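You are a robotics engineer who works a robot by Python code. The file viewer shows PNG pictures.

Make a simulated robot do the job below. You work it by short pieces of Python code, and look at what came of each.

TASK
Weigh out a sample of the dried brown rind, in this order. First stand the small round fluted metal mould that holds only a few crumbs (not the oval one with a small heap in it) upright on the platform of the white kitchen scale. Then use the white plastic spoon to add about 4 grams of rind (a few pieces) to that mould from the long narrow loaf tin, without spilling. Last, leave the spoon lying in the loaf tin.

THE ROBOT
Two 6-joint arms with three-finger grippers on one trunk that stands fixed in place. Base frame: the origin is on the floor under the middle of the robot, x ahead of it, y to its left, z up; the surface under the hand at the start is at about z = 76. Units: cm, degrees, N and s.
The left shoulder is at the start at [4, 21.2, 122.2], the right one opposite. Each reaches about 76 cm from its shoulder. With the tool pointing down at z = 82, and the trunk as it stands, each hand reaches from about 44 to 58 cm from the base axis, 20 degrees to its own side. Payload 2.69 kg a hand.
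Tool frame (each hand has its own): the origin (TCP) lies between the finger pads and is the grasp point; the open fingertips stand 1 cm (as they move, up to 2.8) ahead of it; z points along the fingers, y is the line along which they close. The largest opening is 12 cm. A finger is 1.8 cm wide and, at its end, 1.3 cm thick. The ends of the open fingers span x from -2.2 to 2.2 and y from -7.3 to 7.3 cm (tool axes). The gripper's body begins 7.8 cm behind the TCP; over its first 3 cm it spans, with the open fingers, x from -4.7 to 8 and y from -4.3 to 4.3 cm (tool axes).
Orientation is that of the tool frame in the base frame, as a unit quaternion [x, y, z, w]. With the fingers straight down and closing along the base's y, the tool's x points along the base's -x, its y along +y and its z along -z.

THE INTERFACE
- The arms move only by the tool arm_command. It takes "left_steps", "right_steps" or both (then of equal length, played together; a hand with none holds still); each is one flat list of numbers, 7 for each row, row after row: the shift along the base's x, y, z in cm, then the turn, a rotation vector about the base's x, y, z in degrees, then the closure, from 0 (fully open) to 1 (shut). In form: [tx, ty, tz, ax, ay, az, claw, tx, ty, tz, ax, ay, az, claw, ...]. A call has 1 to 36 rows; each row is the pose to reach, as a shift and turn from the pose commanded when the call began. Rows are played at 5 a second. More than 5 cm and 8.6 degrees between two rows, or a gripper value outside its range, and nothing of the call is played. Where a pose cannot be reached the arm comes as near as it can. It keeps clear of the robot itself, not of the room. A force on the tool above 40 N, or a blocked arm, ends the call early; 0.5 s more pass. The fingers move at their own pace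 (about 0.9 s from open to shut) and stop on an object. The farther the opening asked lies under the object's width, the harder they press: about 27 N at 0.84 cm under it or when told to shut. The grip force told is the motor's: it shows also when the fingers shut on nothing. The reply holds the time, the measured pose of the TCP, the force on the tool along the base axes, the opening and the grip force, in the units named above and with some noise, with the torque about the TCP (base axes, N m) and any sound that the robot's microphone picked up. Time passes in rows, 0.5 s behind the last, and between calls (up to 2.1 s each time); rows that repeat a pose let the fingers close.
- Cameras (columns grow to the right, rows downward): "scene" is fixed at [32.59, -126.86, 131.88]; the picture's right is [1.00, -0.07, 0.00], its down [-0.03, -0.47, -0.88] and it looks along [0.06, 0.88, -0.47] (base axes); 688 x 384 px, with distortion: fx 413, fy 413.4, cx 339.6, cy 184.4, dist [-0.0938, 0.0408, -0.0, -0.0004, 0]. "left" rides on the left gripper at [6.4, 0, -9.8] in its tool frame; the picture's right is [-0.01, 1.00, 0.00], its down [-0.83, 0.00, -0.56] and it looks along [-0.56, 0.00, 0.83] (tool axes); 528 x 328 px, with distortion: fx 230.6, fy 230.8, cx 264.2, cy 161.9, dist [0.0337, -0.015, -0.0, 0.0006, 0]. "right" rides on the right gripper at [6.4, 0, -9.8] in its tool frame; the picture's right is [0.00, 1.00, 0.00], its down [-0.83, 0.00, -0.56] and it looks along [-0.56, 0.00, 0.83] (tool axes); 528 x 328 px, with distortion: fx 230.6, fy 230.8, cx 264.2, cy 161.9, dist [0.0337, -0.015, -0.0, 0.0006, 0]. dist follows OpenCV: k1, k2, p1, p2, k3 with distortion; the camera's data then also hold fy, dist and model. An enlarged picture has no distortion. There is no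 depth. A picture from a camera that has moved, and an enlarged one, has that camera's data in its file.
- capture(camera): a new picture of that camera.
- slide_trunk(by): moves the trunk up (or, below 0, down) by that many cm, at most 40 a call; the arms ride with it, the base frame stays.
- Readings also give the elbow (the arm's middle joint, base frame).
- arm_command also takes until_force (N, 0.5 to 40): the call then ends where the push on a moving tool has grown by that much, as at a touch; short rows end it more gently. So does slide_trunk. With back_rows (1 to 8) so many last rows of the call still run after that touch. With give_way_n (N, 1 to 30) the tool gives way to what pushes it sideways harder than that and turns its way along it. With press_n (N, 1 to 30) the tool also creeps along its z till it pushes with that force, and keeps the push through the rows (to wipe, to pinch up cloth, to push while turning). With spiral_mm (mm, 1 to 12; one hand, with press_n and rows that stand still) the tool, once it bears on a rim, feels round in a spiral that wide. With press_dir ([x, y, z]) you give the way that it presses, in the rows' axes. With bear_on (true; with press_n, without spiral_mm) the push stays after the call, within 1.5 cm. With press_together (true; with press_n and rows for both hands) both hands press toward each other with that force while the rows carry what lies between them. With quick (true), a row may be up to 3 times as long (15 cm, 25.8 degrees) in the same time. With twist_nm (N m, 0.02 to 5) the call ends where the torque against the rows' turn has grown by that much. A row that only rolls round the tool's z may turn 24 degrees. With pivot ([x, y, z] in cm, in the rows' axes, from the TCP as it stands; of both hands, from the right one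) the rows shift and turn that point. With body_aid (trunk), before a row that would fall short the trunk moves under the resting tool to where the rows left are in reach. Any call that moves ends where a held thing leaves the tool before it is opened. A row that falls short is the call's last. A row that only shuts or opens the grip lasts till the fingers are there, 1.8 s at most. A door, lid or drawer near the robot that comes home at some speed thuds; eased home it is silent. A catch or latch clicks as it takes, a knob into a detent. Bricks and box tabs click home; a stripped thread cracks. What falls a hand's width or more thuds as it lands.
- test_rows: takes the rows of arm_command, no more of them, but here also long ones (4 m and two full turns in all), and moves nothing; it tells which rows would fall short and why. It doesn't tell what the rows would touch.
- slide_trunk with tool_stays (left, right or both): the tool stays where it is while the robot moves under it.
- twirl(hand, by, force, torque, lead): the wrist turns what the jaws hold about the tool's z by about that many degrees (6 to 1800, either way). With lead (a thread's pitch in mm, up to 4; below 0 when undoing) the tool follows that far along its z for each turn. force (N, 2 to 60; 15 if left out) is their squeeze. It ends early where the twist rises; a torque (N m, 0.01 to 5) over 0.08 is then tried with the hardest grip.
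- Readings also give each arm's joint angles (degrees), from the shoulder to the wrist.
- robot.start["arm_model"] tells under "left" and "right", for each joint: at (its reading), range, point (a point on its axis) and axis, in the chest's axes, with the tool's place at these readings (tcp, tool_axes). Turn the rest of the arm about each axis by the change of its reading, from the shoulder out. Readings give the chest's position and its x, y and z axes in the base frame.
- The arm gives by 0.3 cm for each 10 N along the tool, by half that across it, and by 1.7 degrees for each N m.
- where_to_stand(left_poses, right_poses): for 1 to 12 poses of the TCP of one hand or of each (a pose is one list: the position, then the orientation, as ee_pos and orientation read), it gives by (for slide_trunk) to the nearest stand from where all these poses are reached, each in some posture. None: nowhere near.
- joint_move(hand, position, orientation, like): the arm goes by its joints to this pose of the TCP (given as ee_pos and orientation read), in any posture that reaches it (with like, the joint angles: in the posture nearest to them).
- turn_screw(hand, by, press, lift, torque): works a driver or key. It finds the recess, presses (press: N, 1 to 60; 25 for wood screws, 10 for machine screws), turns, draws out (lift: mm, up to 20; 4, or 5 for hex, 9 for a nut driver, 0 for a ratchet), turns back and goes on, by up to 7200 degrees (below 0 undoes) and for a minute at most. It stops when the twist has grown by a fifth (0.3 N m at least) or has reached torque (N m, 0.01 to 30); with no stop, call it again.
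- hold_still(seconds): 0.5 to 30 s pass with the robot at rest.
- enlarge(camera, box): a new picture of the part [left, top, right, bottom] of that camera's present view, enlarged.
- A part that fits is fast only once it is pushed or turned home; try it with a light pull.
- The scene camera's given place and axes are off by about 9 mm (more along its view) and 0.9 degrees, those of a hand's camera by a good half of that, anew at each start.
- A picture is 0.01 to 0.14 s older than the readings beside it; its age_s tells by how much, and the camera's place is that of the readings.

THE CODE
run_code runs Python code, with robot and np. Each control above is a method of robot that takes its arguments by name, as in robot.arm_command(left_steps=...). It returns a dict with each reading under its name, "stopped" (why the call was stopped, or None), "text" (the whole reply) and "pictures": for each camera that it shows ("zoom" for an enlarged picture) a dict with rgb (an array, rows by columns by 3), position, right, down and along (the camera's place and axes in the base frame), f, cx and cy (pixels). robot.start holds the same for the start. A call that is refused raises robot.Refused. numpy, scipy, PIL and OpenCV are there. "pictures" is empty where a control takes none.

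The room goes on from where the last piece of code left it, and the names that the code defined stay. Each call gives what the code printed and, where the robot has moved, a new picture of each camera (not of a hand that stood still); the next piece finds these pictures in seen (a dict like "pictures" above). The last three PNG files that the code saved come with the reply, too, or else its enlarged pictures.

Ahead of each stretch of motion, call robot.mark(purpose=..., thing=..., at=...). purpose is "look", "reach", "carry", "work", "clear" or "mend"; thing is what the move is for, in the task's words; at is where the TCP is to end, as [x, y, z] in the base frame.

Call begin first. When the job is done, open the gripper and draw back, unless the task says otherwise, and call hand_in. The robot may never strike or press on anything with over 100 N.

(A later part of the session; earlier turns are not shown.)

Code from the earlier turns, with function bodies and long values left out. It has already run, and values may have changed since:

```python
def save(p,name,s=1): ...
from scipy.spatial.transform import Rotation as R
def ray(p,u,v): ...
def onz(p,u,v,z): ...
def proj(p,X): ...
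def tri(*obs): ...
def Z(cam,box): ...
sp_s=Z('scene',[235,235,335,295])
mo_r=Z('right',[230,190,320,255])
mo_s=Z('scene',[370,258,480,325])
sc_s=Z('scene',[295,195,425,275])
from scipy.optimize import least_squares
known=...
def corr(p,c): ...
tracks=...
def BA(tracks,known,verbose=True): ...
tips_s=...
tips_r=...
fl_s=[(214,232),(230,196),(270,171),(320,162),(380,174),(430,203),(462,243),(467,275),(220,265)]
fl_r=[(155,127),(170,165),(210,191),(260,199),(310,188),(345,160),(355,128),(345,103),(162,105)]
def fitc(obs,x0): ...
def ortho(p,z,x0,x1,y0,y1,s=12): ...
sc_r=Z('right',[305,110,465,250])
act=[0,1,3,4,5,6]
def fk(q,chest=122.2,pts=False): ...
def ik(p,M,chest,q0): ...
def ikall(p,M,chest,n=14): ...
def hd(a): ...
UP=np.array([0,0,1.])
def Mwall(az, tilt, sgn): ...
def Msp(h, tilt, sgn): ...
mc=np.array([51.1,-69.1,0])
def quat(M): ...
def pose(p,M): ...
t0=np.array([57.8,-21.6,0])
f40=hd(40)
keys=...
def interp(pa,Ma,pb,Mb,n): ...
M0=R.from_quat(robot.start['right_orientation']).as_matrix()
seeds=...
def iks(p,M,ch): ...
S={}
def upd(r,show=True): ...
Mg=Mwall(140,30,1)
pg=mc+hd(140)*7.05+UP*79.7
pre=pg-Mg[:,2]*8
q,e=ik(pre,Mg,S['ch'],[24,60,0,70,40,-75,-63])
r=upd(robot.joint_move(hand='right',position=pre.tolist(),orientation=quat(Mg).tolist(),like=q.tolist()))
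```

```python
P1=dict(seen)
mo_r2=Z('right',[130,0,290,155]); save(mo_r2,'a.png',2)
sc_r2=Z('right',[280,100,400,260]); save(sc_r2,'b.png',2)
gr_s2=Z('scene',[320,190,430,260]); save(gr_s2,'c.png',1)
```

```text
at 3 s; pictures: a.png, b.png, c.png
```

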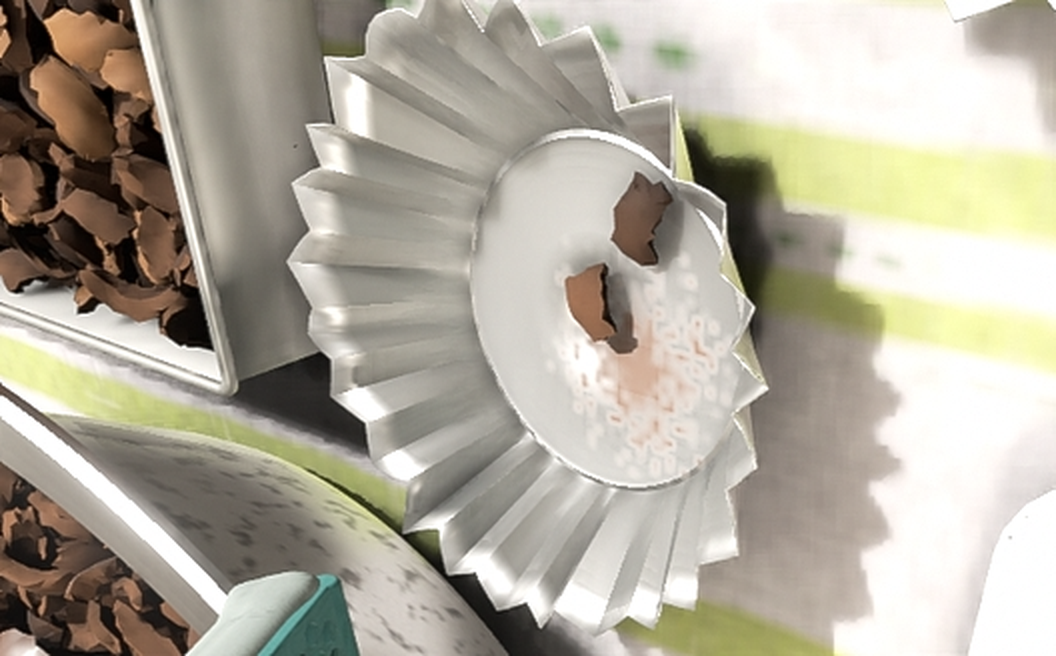

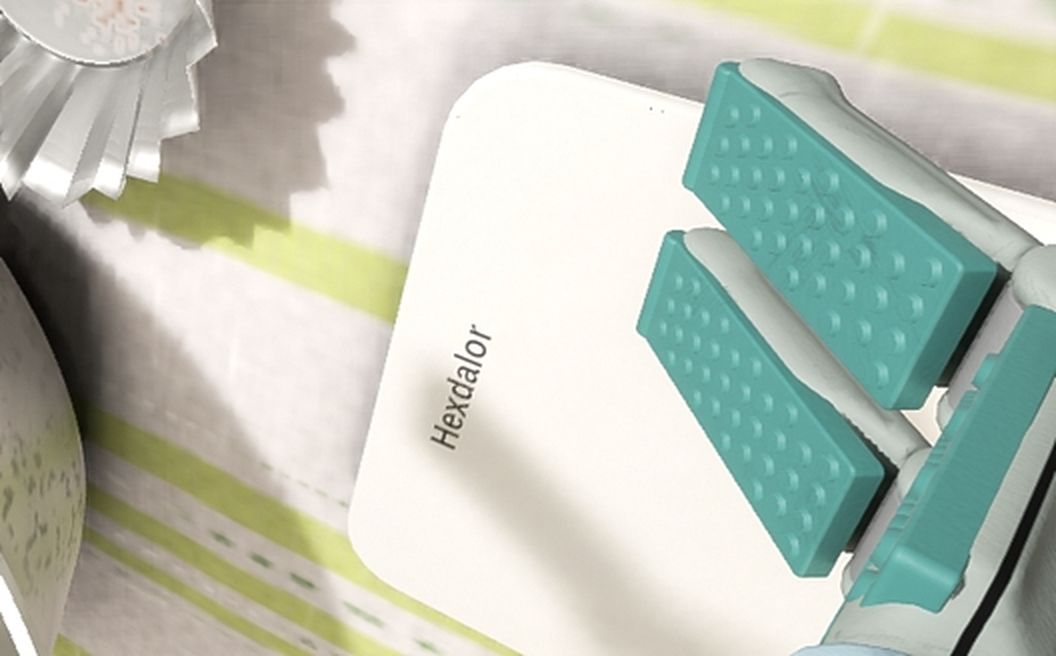

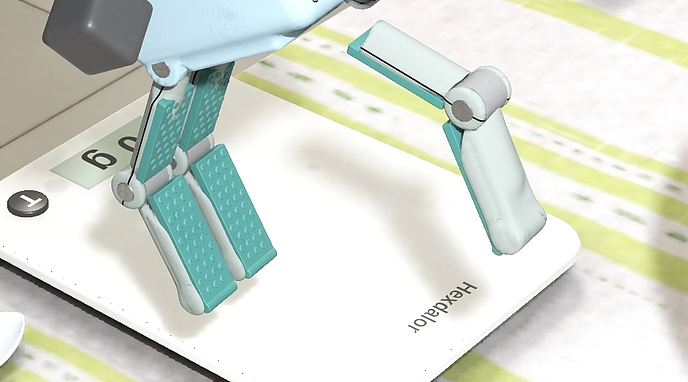

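```python
def T(v): return S['p']+S['M']@np.array(v,float)
kn=[('s',)+k for k in known]
for x,uv,uv2 in ((2.2,(360,32),(208,309)),(.4,(341.5,91.5),(238,286)),(-.4,(334,116.5),(249,275)),(-2.2,(318.5,164.5),(277,253))):
    kn.append(('r',sc_r2,uv,T([x,6,1]))); kn.append(('s',gr_s2,uv2,T([x,6,1])))
kn.append(('r',mo_r2,(168,288),T([.9,-6,1])))
def BA(tracks,kn,verbose=True):
    names=list(tracks)
    X0=np.array([tri(*[o[1:] for o in tracks[n]])[0] for n in names])
    def res(x):
        C={'s':x[:6],'r':x[6:12],'l':x[12:18]}; X=x[18:].reshape(-1,3); r=[]
        r+=list(x[:6]/np.array([.5,.5,.8,.55,.55,.55]))+list(x[6:12]/.3)+list(x[12:18]/.3)
        for k,p,uv,P in kn:
            d=np.linalg.norm(np.array(P)-p['position'])
            r+=list((proj(corr(p,C[k]),P)[0]-uv)/p['f']*d/0.1)
        for n,P in zip(names,X):
            for k,p,u,v in tracks[n]:
                d=np.linalg.norm(P-p['position'])
                r+=list((proj(corr(p,C[k]),P)[0]-(u,v))/p['f']*d/(0.05+.001*d))
        return np.array(r)
    s=least_squares(res,np.r_[np.zeros(18),X0.ravel()],loss='soft_l1')
    x=s.x
    if verbose:
        print('cost',s.cost,'s',x[:6],'r',x[6:12],'l',x[12:18])
        for n,P in zip(names,x[18:].reshape(-1,3)): print(n,P)
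        print(np.round(s.fun[18:],1))
    return {'s':x[:6],'r':x[6:12],'l':x[12:18]},dict(zip(names,x[18:].reshape(-1,3)))
tracks['cr1'].append(('r',mo_r2,296,151)); tracks['cr2']=[('s',mo_s,260,265),('r',mo_r2,320,109)]
tracks['H']=[('s',sc_s,524,228),('s',gr_s2,469,286),('r',sc_r2,222,220),('r',sc_r,296/1.5,386/1.5)]
tracks['r']=[('s',sc_s,476,264),('r',sc_r2,240.5,165.5),('r',sc_r,262/1.5,337/1.5)]
tracks['rect']=[('s',mo_s,625,221),('r',mo_r2,115,195)]
C,PT=BA(tracks,kn)
ms=corr(mo_s,C['s']); mr=corr(mo_r,C['r']); mr2=corr(mo_r2,C['r'])
tips_r2=[(u/2,v/2) for u,v in [(326,57),(306,126),(292,184),(288,261),(332,397),(404,530),(443,574),(541,627),(654,628),(695,608),(738,555),(758,467),(767,388),(754,308),(724,203),(673,96),(586,26)]]
fl_r2=[(u/2,v/2) for u,v in [(575,131),(520,152),(482,210),(472,280),(490,370),(535,440),(600,480),(660,487),(630,143),(665,170)]]
print(fitc([(ms,tips_s),(mr,tips_r),(mr2,tips_r2)],[51,-69,79.5,6]))
print(fitc([(ms,fl_s),(mr,fl_r),(mr2,fl_r2)],[51,-69,76,4]))
```

```text
cost 18.269701363102932 s [ 0.05 -0.51  0.41 -0.23 -0.9   0.37] r [-0.56  0.14 -0.63 -0.    0.14 -0.15] l [ 0.    0.05 -0.01 -0.05  0.   -0.01]
sp_end [ 19.13 -62.48  76.46]
sp_neck [ 26.28 -56.54  76.86]
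cr1 [ 50.51 -70.12  76.19]
cr2 [ 48.13 -70.7   76.14]
tinA [ 55.42 -18.67  80.38]
tinB [ 60.27 -25.59  80.57]
corner [89.98 16.05 75.61]
H [ 48.83 -53.29  77.82]
r [ 46.18 -55.69  77.53]
rect [ 58.81 -73.92  80.5 ]
[-0.1  0.2 -0.6 -0.1 -0.3 -0.4 -0.1 -0.6 -0.3  0.  -0.3 -0.5  0.4  0.3
  0.4 -0.1  0.8  0.3  0.2  0.3  0.2  0.   0.1  0.1  0.7  0.2  0.   0.4
  0.3 -0.1  0.2 -0.1  0.9 -0.4 -0.2 -0.4  0.3 -0.3 -0.1 -0.2 -0.1 -0.2
 -1.6  0.4  0.7  0.2 -0.5  0.3 -0.2  0.2  0.  -0.1 -0.  -0.  -0.1  2.2
  0.2  0.3 -0.1  0.1  0.   0.1 -0.1 -0.6 -0.2 -0.1 -2.7 -0.1  0.6 -6.9
 -0.3  0.5 -0.2 -0.2  0.5  0.2 -0.2  0.2 -0.1  0.1]
(array([ 51.13, -69.62,  79.25,   6.85]), array([ 0.02, -0.18, -0.28, -0.41,  0.06,  0.22,  0.16,  0.1 ,  0.14,
        0.11,  0.18,  0.37, -0.09, -0.11,  0.14,  0.26,  0.14,  0.15,
       -0.07, -0.04,  0.12, -0.23, -0.47, -0.54,  0.04,  0.01, -0.26,
        0.  ,  0.02, -0.08, -0.01, -0.05, -0.06,  0.16, -0.1 , -0.05,
        0.08, -0.31,  0.01,  0.15, -0.03, -0.03,  0.03, -0.01, -0.23,
       -0.12, -0.14,  0.02,  0.3 ,  0.15]))
(array([ 51.11, -69.74,  75.78,   4.22]), array([-0.01,  0.  , -0.01,  0.05, -0.01, -0.04,  0.04,  0.04, -0.04,
       -0.  , -0.09, -0.1 , -0.02,  0.05,  0.05,  0.01, -0.12, -0.01,
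        0.06,  0.03, -0.02, -0.03,  0.06,  0.07, -0.07,  0.01,  0.07,
        0.  ]))
at 3 s; pictures: none, as the robot has not moved
```

```python
from scipy.spatial.transform import Slerp
from scipy.interpolate import PchipInterpolator
def rows_of(path):
    out=[]
    for p,M,g in path:
        out+=list(p-S['cp'])+list(np.degrees(R.from_matrix(M@S['cM'].T).as_rotvec()))+[float(np.clip(g,0,1))]
    return [round(float(a),4) for a in out]
def smooth(wps,n,ease=True,ts=None):
    # wps: list of (p,M,g) after the present commanded pose
    W=[(S['cp'],S['cM'],S['g'])]+list(wps)
    V=np.array([np.r_[p,np.degrees(R.from_matrix(M@S['cM'].T).as_rotvec()),g] for p,M,g in W])
    if ts is None:
        d=np.maximum(np.hypot(np.linalg.norm(np.diff(V[:,:3],axis=0),axis=1),np.linalg.norm(np.diff(V[:,3:6],axis=0),axis=1)*.35),1e-3)
        ts=np.r_[0,np.cumsum(d)]/d.sum()
    f=PchipInterpolator(ts,V); t=np.arange(1,n+1)/n
    if ease: t=.5-.5*np.cos(np.pi*t)
    return [(v[:3],R.from_rotvec(np.radians(v[3:6])).as_matrix()@S['cM'],v[6]) for v in f(t)]
def play(path,**kw):
    r=robot.arm_command(right_steps=rows_of(path),**kw); upd(r)
    if r['stopped']: S['cp']=S['p'].copy(); S['cM']=S['M'].copy(); print(r['text'][:400])
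    else: S['cp'],S['cM']=np.array(path[-1][0]),path[-1][1].copy()
    S['g']=float(np.clip(path[-1][2],0,1))
    extra=[l for l in r['text'].split('\n') if not l.startswith(('left_','right_','time','trunk','chest'))]
    if extra: print(extra)
    return r
def test(path): print(robot.test_rows(right_steps=rows_of(path))['text'])
mc=np.array([51.12,-69.68,0]); pg=mc+hd(140)*6.85+UP*79.95
path=[(p,M,.75) for p,M,g in smooth([(pg-Mg[:,2]*3,Mg,.75),(pg,Mg,.75)],9)]
test(path)
robot.mark(purpose='reach',thing='small round fluted metal mould',at=pg.tolist())
r=play(path,until_force=5)
a=Z('scene',[360,235,480,325]); b=Z('right',[150,50,380,220])
```

```text
every row is in reach
t 7.1 stop None p [ 45.94 -65.36  80.  ] z [ 0.38 -0.32 -0.87] F [0.6, 1.0, -0.9] T [0.02, -0.01, 0.05] open 2.99 gf 0.1 q [ 43.3  46.2   0.   30.5  31.2 -55.2 -88.7] ch 116.29
["right joints allow a turn about the tool's z of: [260.0, -80.0]"]
at 7 s; pictures: scene, right, 026_zoom.png, 027_zoom.png
```

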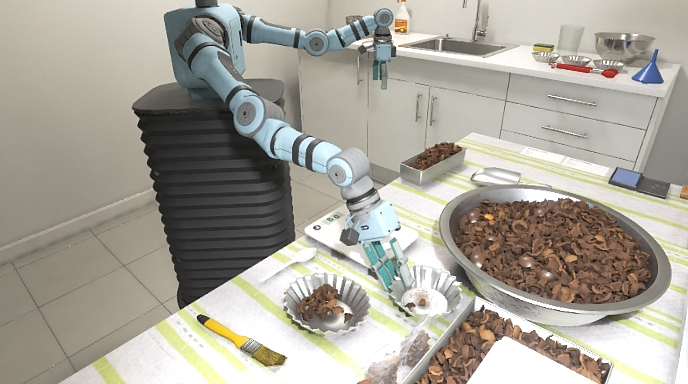

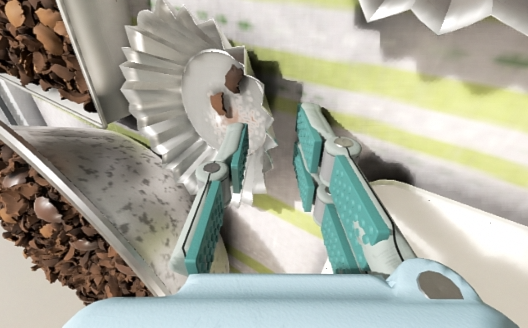

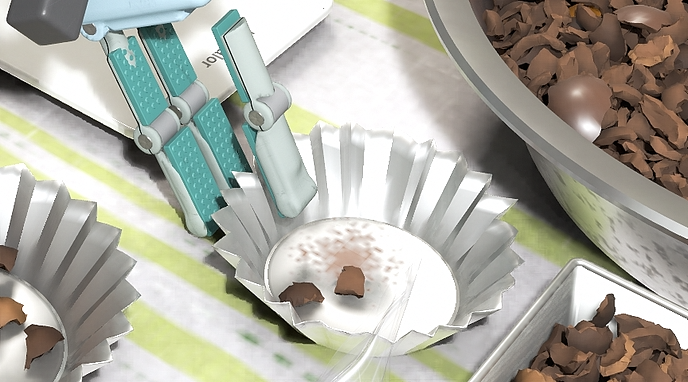

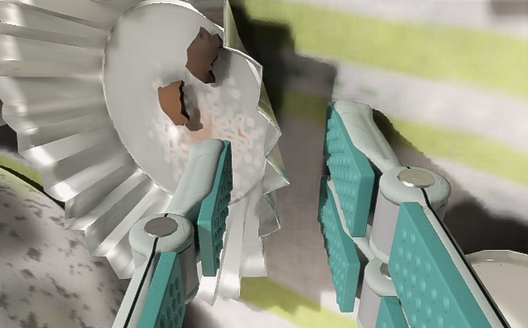

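```python
P2=dict(seen)
r=play([(pg,Mg,g) for g in (.82,.88,.93,.97,1,1)])
a=Z('scene',[360,235,480,325]); b=Z('right',[100,0,380,220])
```

```text
t 14.7 stop None p [ 45.86 -65.23  79.88] z [ 0.38 -0.32 -0.87] F [0.1, 0.2, 0.9] T [-0.03, -0.06, -0.04] open 0.73 gf 5.7 q [ 42.8  46.3   0.   31.3  31.2 -55.3 -87.8] ch 116.29
["right joints allow a turn about the tool's z of: [260.0, -80.0]"]
at 15 s; pictures: scene, right, 030_zoom.png, 031_zoom.png
```

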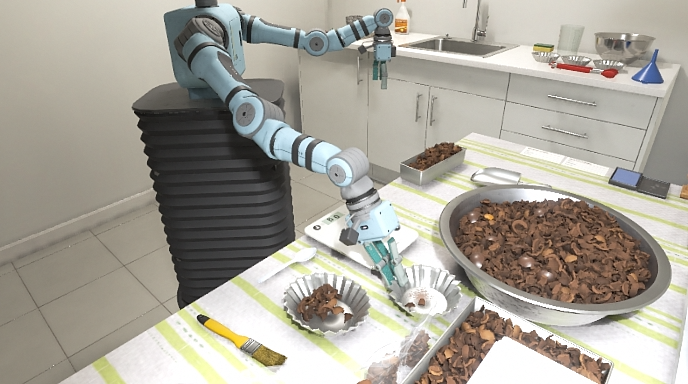

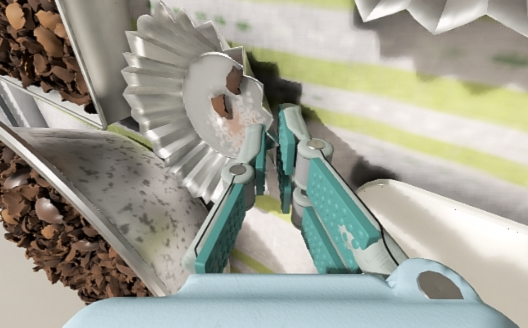

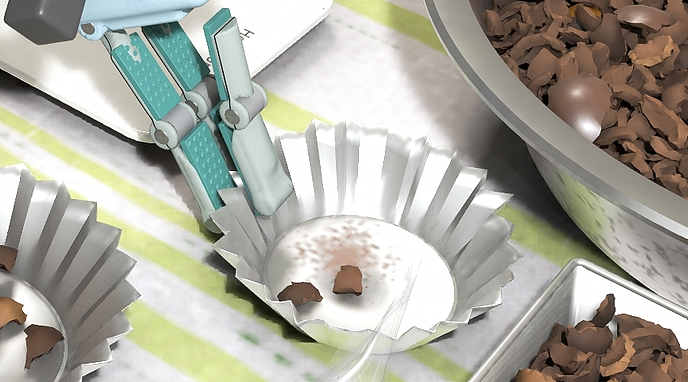

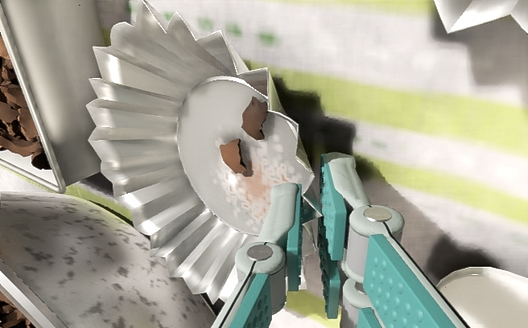

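```python
ss=corr(sc_s,C['s'])
cs=np.array([onz(ss,u,v,77.55) for u,v in [(68,170),(292,32),(634,188),(420,360)]]); print(cs,cs.mean(0),onz(ss,215,110,77.55))
ax=(cs[2]+cs[3]-cs[0]-cs[1]); ax/=np.linalg.norm(ax)
mt=cs.mean(0)+ax*1.6; mt[2]=0; print(mt)
pp=pg+(mt-mc)+UP*1.85
path=smooth([(pg+UP*3+(mt-mc)*.04,Mg,1),(pg+UP*5+(mt-mc)*.3,Mg,1),(pg+UP*5+(mt-mc)*.8,Mg,1),(pp+UP*1.2,Mg,1)],18)
test(path)
robot.mark(purpose='carry',thing='small round fluted metal mould',at=pp.tolist())
r=play(path)
a=Z('scene',[295,185,425,275]); b=Z('right',[100,0,380,220])
```

```text
[[ 27.58 -46.79  77.55]
 [ 39.48 -34.45  77.55]
 [ 54.7  -50.29  77.55]
 [ 42.84 -61.99  77.55]] [ 41.15 -48.38  77.55] [ 34.97 -41.95  77.55]
[ 42.27 -49.52   0.  ]
every row is in reach
t 18.6 stop None p [ 37.09 -45.15  82.97] z [ 0.38 -0.32 -0.87] F [0.4, -0.2, -0.5] T [0.04, -0.02, 0.0] open 0.65 gf 4.0 q [ -3.3  52.9   0.  116.6  28.6 -87.4 -30.8] ch 116.29
["right joints allow a turn about the tool's z of: [200.0, -140.0]"]
at 19 s; pictures: scene, right, 035_zoom.png, 036_zoom.png
```

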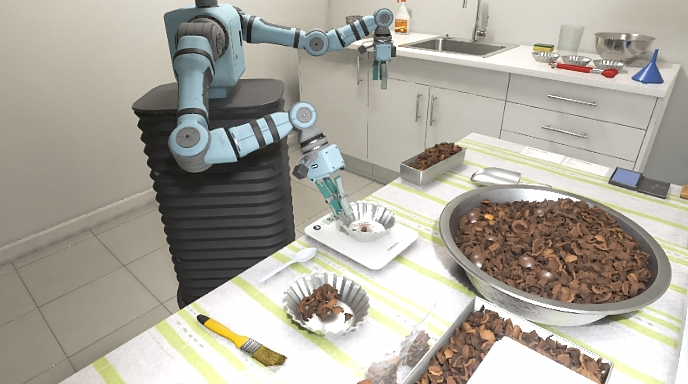

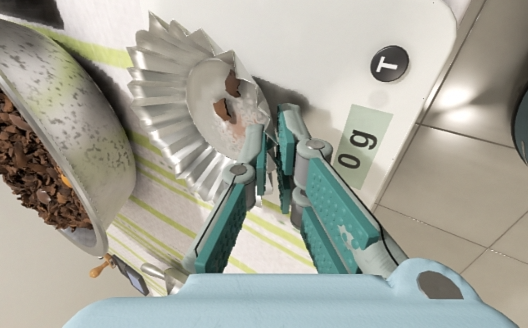

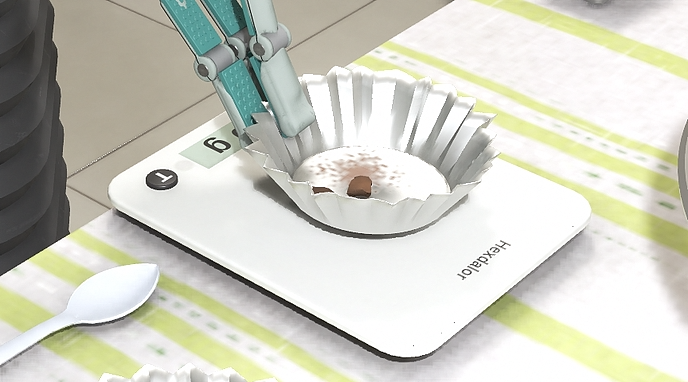

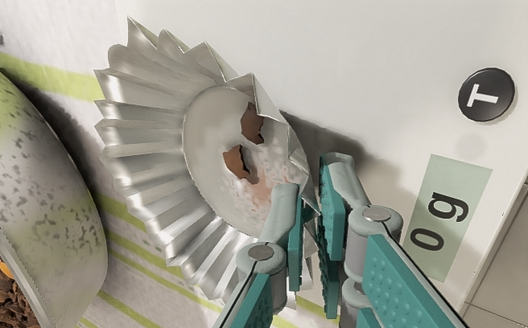

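```python
P3=dict(seen)
m3s=Z('scene',[330,195,405,250]); m3r=Z('right',[110,0,300,220]); save(m3s,'a.png',1.5); save(m3r,'b.png',2)
d3r=b
```

```text
at 19 s; pictures: a.png, b.png
```

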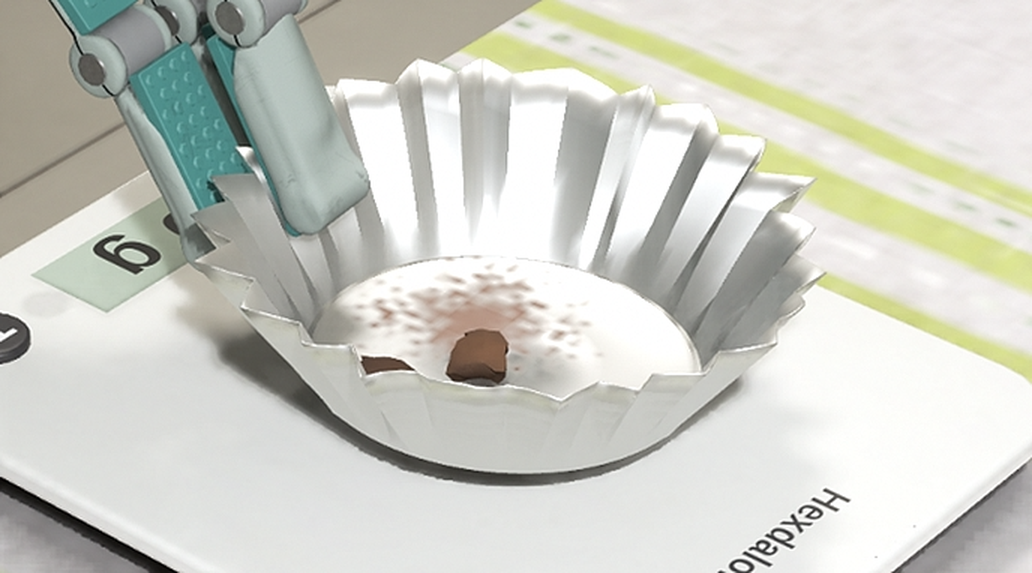

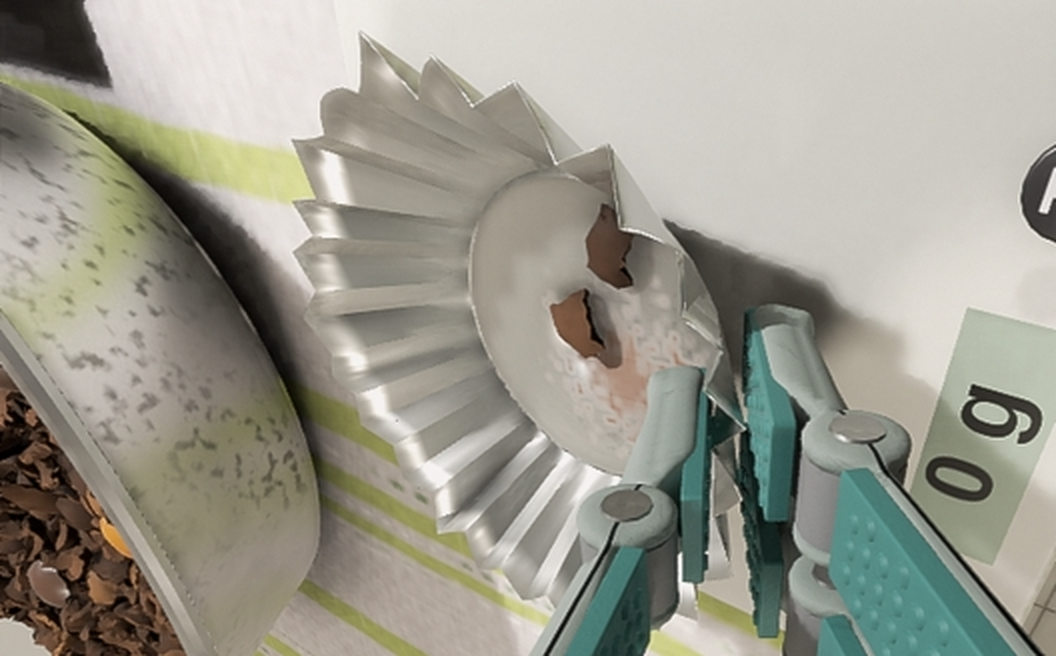

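```python
tracks['H']=tracks['H'][:3]
tracks['T']=[('s',sc_s,139,153),('r',d3r,486,95)]
tracks['d1']=[('s',sc_s,158,125),('r',d3r,493,169)]
tracks['d2']=[('s',sc_s,192,143),('r',d3r,431,154)]
tracks['d3']=[('s',sc_s,238,78),('r',d3r,446,284)]
C,PT=BA(tracks,kn)
def fitmould(rim,fl,x0):
    def res(x):
        n=np.array([x[3],x[4],1]);n/=np.linalg.norm(n);r=[]
        for obs,h,Rr,w in ((rim,3.47,6.85,1),(fl,0,4.22,3)):
            c=x[:3]+n*h
            for p,l in obs:
                for u,v in l:
                    o,d=ray(p,u,v);X=o+d*((c-o)@n)/(d@n); r.append(w*(np.linalg.norm(X-c)-Rr))
        return np.array(r)
    s=least_squares(res,x0,loss='soft_l1',f_scale=.2); return s.x,s.fun
sc=lambda l,k:[(u/k,v/k) for u,v in l]
A=corr(m3s,C['s']);B=corr(m3r,C['r'])
x,f=fitmould([(A,sc([(340,79),(420,59),(484,58),(575,68),(650,85),(708,105),(766,138),(815,178),(826,272),(777,345),(560,400),(302,344),(242,308),(192,262),(190,215),(214,177)],1.5)),
 (B,sc([(361,32),(433,57),(516,81),(609,145),(293,140),(293,202),(293,251),(357,405),(439,531),(499,598)],2))],
 [(A,sc([(315,320),(350,287),(410,264),(480,256),(560,264),(630,289),(680,327),(700,365)],1.5)),(B,sc([(550,169),(505,183),(477,225),(470,280),(483,340),(515,400),(560,445),(610,473)],2))],[42,-49,79,0,0])
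print(x,np.degrees(np.arctan(x[3:])),f)
```

```text
cost 11.071119944276742 s [-0.01 -0.52  0.44 -0.23 -0.86  0.3 ] r [-0.54  0.11 -0.7  -0.13  0.04 -0.13] l [ 0.    0.08 -0.02 -0.08  0.   -0.01]
sp_end [ 19.16 -62.49  76.46]
sp_neck [ 26.32 -56.56  76.88]
cr1 [ 50.53 -70.13  76.25]
cr2 [ 48.13 -70.7   76.17]
tinA [ 55.41 -18.83  80.51]
tinB [ 60.25 -25.75  80.72]
corner [90.01 16.06 75.65]
H [ 48.92 -52.98  77.51]
r [ 46.18 -55.72  77.62]
rect [ 58.81 -73.94  80.56]
T [ 31.21 -45.73  77.68]
d1 [ 32.15 -43.11  77.56]
d2 [ 33.88 -44.75  77.52]
d3 [ 36.38 -38.64  77.39]
[-0.2  0.1 -0.6 -0.2 -0.4 -0.5 -0.2 -0.6 -0.4 -0.  -0.4 -0.5  0.2  0.4
  0.1  0.   0.6  0.4 -0.1  0.3 -0.   0.1 -0.2  0.   0.5  0.3 -0.2  0.3
  0.1  0.   0.5  0.   0.8 -0.3 -0.2 -0.4  0.3 -0.3 -0.1 -0.2 -0.1 -0.3
 -1.1 -0.   0.3  0.3 -0.6  0.4 -0.2  0.3  0.  -0.2 -0.  -0.1 -0.1  1.9
  0.2  0.3 -0.1  0.1  0.   0.1 -0.1 -0.  -0.2  0.5 -0.1  0.2 -0.5  0.3
 -0.7 -0.2  0.9 -0.1 -0.2  0.3 -0.1  0.2  0.8 -0.2  0.2 -0.1  0.5 -0.2
  0.1 -0.1  0.9 -0.4  0.2 -0.2  0.2 -0.2  0.1 -0.1]
[ 42.31 -48.95  78.71   0.04   0.01] [2.33 0.78] [ 0.12  0.36  0.27  0.15  0.15  0.19  0.16  0.25 -0.1   0.04 -0.09 -0.1
  0.02  0.29  0.08 -0.24  0.33 -0.14 -0.06  0.06  0.01 -0.25 -0.15 -0.73
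 -0.05  0.83  0.24  0.09 -0.13 -0.24 -0.2  -0.13  0.03  0.23 -0.03  0.09
  0.02  0.03  0.02  0.06 -0.1   0.1 ]
at 19 s; pictures: none, as the robot has not moved
```

```python
mr2=corr(mo_r2,C['r'])
pairs=[((326,57),(293,140),79.3),((306,126),(293,202),79.3),((292,184),(293,251),79.3),((288,261),(303,315),79.3),((404,530),(439,531),79.3),((586,26),(516,81),79.3),((673,96),(609,145),79.3),((606,264),(588,289),76.3),((592,341),(584,358),76.2),((655,264),(632,286),76.1),((611,234),(586,255),76.1)]
X=np.array([onz(mr2,a[0]/2,a[1]/2,z) for a,b,z in pairs])-(mc+UP*75.8); U=np.array([b for a,b,z in pairs])/2
s=least_squares(lambda x:(proj(B,R.from_rotvec(np.radians(x[3:])).apply(X)+x[:3])-U).ravel(),[42,-49,78.7,0,0,0]); print(s.x,s.fun)
```

```text
[ 42.32 -48.85  78.66  -1.7    3.4    6.39] [-0.07 -1.14 -0.53 -0.46  0.16  0.42  1.35  0.53  0.9  -0.57 -1.24 -0.29
  1.89 -0.29 -1.43  0.15 -0.52 -1.15 -0.82  0.02  0.23  3.09]
at 19 s; pictures: none, as the robot has not moved
```

```python
b0=np.array([42.32,-48.88,78.68]); Rc=R.from_rotvec(np.radians([1.3,-2.9,0])).as_matrix()
b1=np.array([42.6,-49.7,77.6]); Mp=Rc@Mg; pp=b1+Rc@(S['cp']-b0)
robot.mark(purpose='carry',thing='small round fluted metal mould',at=pp.tolist())
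path=smooth([(pp+UP*.5,Mp,1)],4)+[(pp+UP*d,Mp,1) for d in (.35,.2,.1,0,-.1,-.2)]
r=play(path,until_force=2.5)
a=Z('scene',[295,185,425,275]); b=Z('right',[100,0,420,230])
```

```text
t 21.1 stop stopped in row 10 (right hand): the force on the tool changed by as much as was asked; the commanded pose now lies on the row's line, as far along as the tool got p [ 37.07 -46.06  81.77] z [ 0.43 -0.3  -0.85] F [-0.5, 0.0, 0.2] T [0.01, -0.01, 0.0] open 0.65 gf 4.0 q [ -7.9  55.8   0.  114.3  29.4 -78.1 -27.7] ch 116.29
time: 21.1
left_ee_pos: [55.29, 21.18, 94.48]
left_orientation: [0.0, 1.0, 0.0, 0.0]
left_contact_force: [0.1, 0.0, -0.4]
left_torque: [-0.01, 0.02, 0.05]
left_opening: 12.01
left_gripper_force: 0.1
left_joint angles: [70.2, 0.0, 0.0, 44.9, 0.0, -115.2, -0.1]
left_elbow: [32.45, 21.2, 109.15]
right_ee_pos: [37.07, -46.06, 81.77]
right_orientation: [-0.399, 0.876, -0.236, 0.136]
right_contact_force
["right joints allow a turn about the tool's z of: [200.0, -140.0]", "stopped in row 10 (right hand): the force on the tool changed by as much as was asked; the commanded pose now lies on the row's line, as far along as the tool got"]
at 21 s; pictures: scene, right, 041_zoom.png, 042_zoom.png
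```

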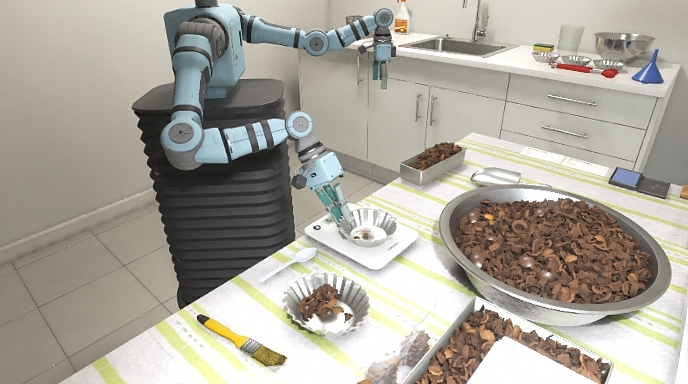

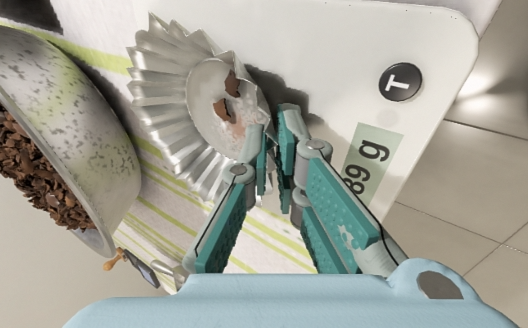

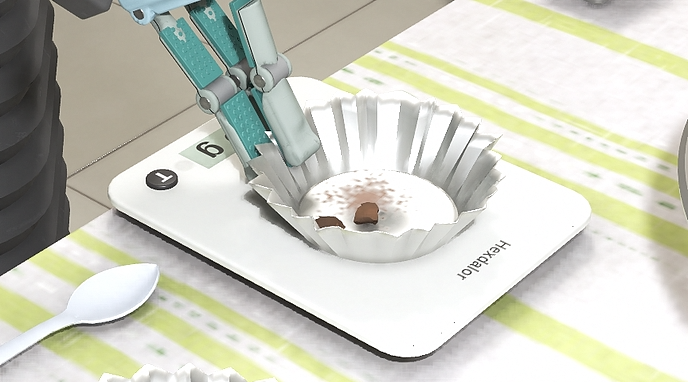

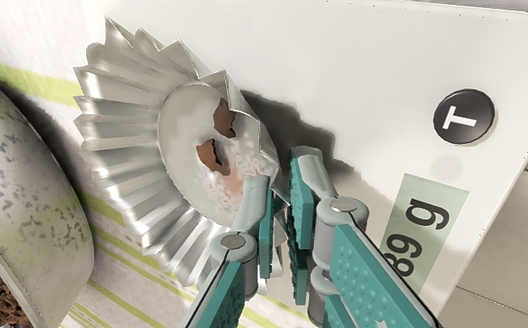

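```python
Mp=S['cM'].copy(); p_=S['cp'].copy(); pb=p_-Mp[:,2]*6
robot.mark(purpose='clear',thing='small round fluted metal mould',at=pb.tolist())
path=[(p_,Mp,.8)]+[(p,M,.8) for p,M,g in smooth([(pb,Mp,.8)],6)]
r=play(path)
a=Z('scene',[295,185,425,275]); b=Z('right',[100,0,420,230])
for ch in (119,122,125):
    for th in (15,22,30):
        print(ch,th,iks([21.5,-60.5,78.8],Msp(40,th,-1),ch),iks([20.5,-61.3,85],Msp(40,th,-1),ch))
```

```text
t 23.1 stop None p [ 34.58 -44.31  86.89] z [ 0.43 -0.3  -0.85] F [-0.5, 0.6, -0.8] T [0.0, 0.02, -0.01] open 2.39 gf 0.1 q [-17.1  76.2   0.  127.9  37.9 -76.3  -7. ] ch 116.29
["right joints allow a turn about the tool's z of: [180.0, -160.0]"]
119 15 [[-40, 82, 61, 125, -51, -90]] []
119 22 [[-34, 77, 53, 129, -57, -99]] []
119 30 [[-22, 71, 41, 128, -68, -108]] []
122 15 [[-22, 70, 54, 105, -59, -88]] []
122 22 [[-18, 68, 45, 112, -63, -100]] []
122 30 [[-4, 63, 26, 112, -74, -114]] [[-43, 81, 46, 152, -63, -114]]
125 15 [[-10, 63, 44, 95, -63, -93]] [[-44, 83, 59, 132, -50, -94]]
125 22 [[-4, 61, 31, 101, -68, -107]] [[-34, 77, 51, 131, -58, -102]]
125 30 [] [[-20, 70, 37, 127, -70, -111]]
at 23 s; pictures: scene, right, 045_zoom.png, 046_zoom.png
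```

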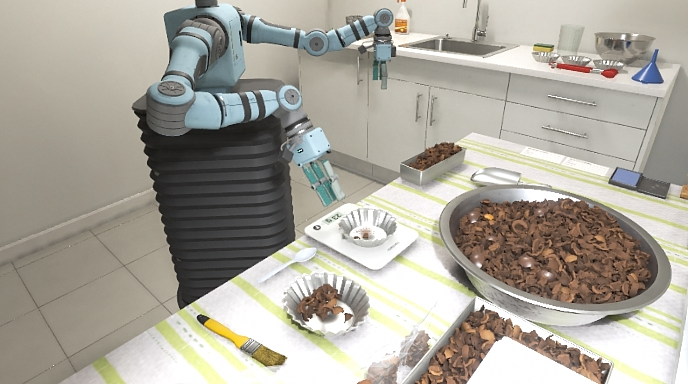

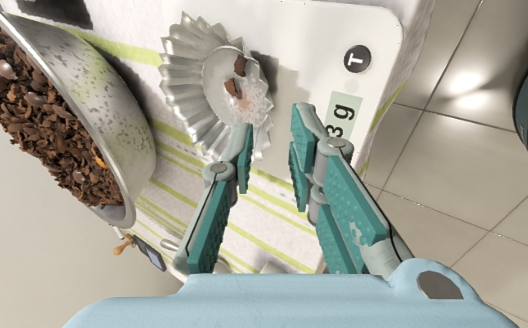

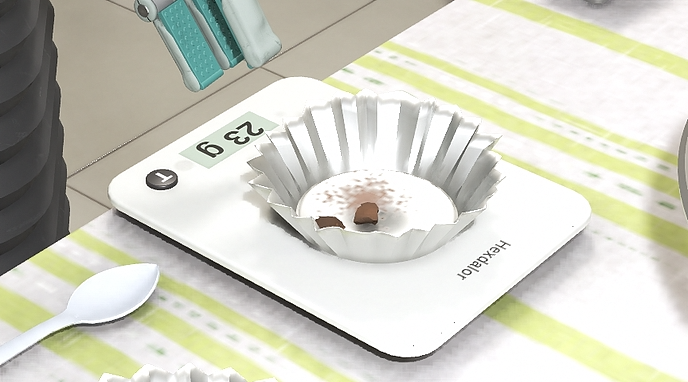

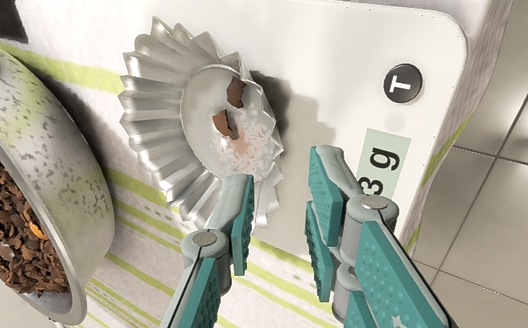

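```python
def sim(path,ch=None,every=1):
    q=S['q'].copy(); worst=0
    for i,(p,M,g) in enumerate(path):
        q,e=ik(p,M,ch or S['ch'],q); worst=max(worst,e)
        if i%every==0 or i==len(path)-1: print(i,p,np.round(q[act]),round(e,2))
    return worst
Ms=Msp(39.6,17,-1); pre=np.array([22.0,-60.1,82.3])
path=smooth([(pre,Ms,.8)],14)
w=sim(path,124,2)
if w<.1:
    robot.mark(purpose='reach',thing='white plastic spoon',at=[21.7,-60.4,79.1])
    upd(robot.slide_trunk(by=7.7,tool_stays='right'))
    test(path)
    r=play(path)
    s4r=Z('right',[170,40,380,260]); s4s=Z('scene',[235,225,335,295]); a=Z('scene',[295,185,425,275])
```

```text
0 [ 34.36 -44.43  86.82] [-15.  54. 118.  24. -75. -23.] 0.0
2 [ 33.15 -45.96  86.38] [-21.  63. 116.  32. -67. -18.] 0.0
4 [ 30.97 -48.72  85.58] [-39.  84. 110.  43. -43.  -4.] 0.0
6 [ 28.26 -52.17  84.59] [-46.  90.  96.  69. -28. -23.] 1.38
8 [ 25.54 -55.61  83.6 ] [-51.  90.  81. 117. -27. -70.] 1.2
10 [ 23.36 -58.37  82.8 ] [-47.  85.  70. 129. -38. -87.] 0.0
12 [ 22.16 -59.9   82.36] [-30.  75.  59. 115. -54. -88.] 0.0
13 [ 22.  -60.1  82.3] [-28.  74.  57. 114. -56. -89.] 0.0
at 23 s; pictures: none, as the robot has not moved
```

```python
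Mv=R.from_rotvec(R.from_matrix(Mp@Msp(39.6,0,-1).T).as_rotvec()*.25).as_matrix()@Msp(39.6,3,-1)
path=smooth([(np.array([29.5,-51.5,84.8]),Mv,.8),(pre,Ms,.8)],14)
w=sim(path,124,2)
if w<.1:
    robot.mark(purpose='reach',thing='white plastic spoon',at=[21.7,-60.4,79.1])
    upd(robot.slide_trunk(by=7.7,tool_stays='right'))
    test(path)
    r=play(path)
    s4r=Z('right',[170,40,380,260]); s4s=Z('scene',[235,225,335,295]); a=Z('scene',[295,185,425,275])
```

```text
0 [ 34.41 -44.4   86.83] [-15.  54. 118.  25. -76. -24.] 0.0
2 [ 33.59 -45.75  86.45] [-14.  58. 113.  34. -76. -25.] 0.0
4 [ 31.88 -48.28  85.73] [-13.  64. 104.  50. -74. -29.] 0.0
6 [ 29.41 -51.61  84.77] [-19.  73.  93.  68. -63. -37.] 0.0
8 [ 26.51 -55.16  83.74] [-31.  80.  81.  92. -50. -55.] 0.0
10 [ 23.82 -58.15  82.87] [-32.  78.  68. 109. -51. -76.] 0.0
12 [ 22.21 -59.87  82.37] [-29.  75.  58. 114. -55. -87.] 0.0
13 [ 22.  -60.1  82.3] [-28.  74.  57. 114. -56. -89.] 0.0
t 24.9 stop None p [ 34.53 -44.38  86.71] z [ 0.43 -0.3  -0.85] F [-0.6, -0.2, 0.3] T [-0.05, 0.0, -0.01] open 2.39 gf 0.2 q [-14.8  53.1   0.  118.1  23.7 -76.1 -24.2] ch 123.78
every row is in reach
t 28.4 stop None p [ 22.1  -60.14  82.2 ] z [ 0.22  0.19 -0.96] F [0.7, -0.3, 0.9] T [0.01, 0.02, -0.01] open 2.39 gf 0.0 q [-27.2  74.1   0.   56.2 113.6 -57.4 -89.4] ch 123.77
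["right joints allow a turn about the tool's z of: [260.0, -80.0]"]
at 28 s; pictures: scene, right, left, 051_zoom.png, 052_zoom.png, 053_zoom.png
```

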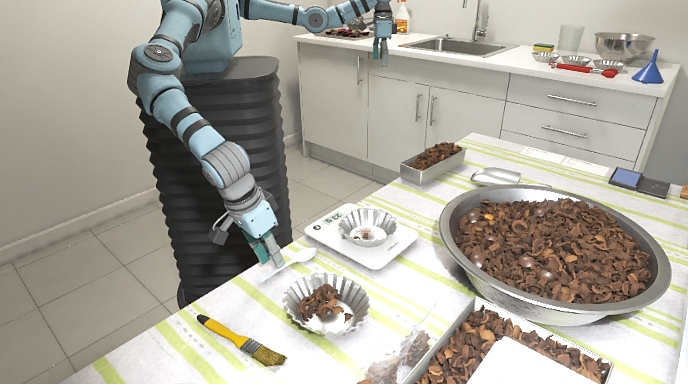

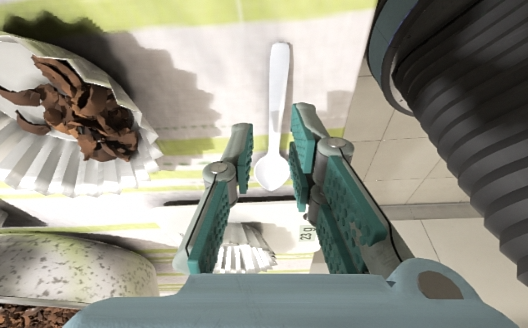

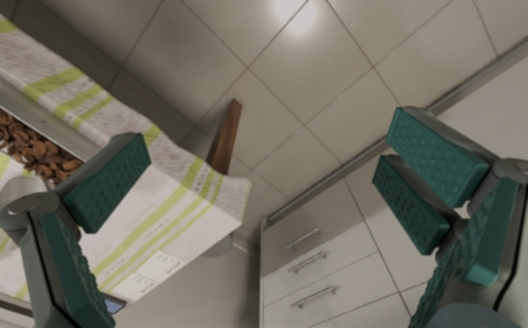

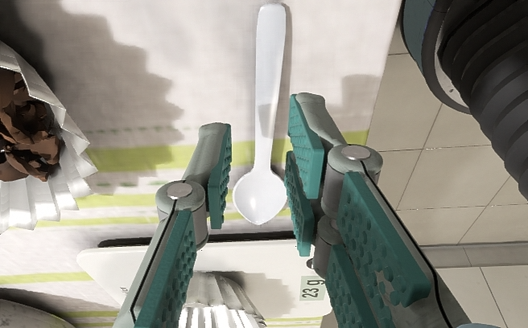

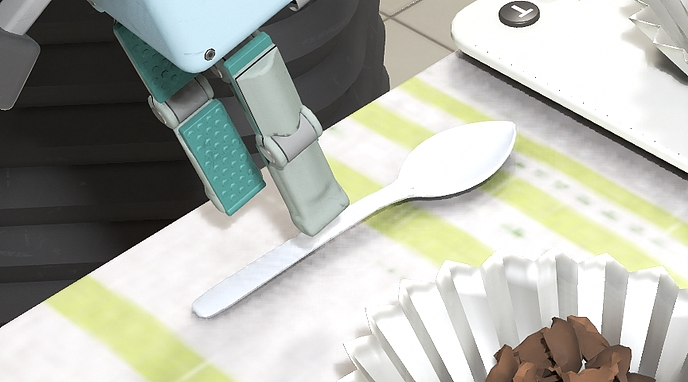

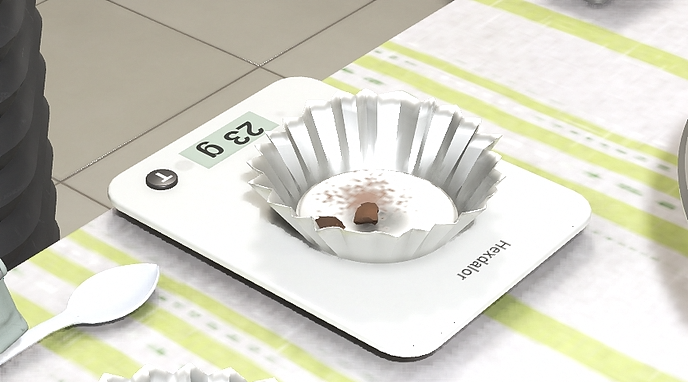

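```python
P4=dict(seen); S4=dict(S)
s4a=Z('right',[240,30,320,125]); s4b=Z('right',[235,115,315,200])
save(s4a,'a.png',2); save(s4b,'b.png',2)
im=sp_s['rgb'].astype(float); im=np.clip((im-150)*255/105,0,255).astype(np.uint8); save(im[50:340,140:580],'c.png',3)
```

```text
at 28 s; pictures: a.png, b.png, c.png
```

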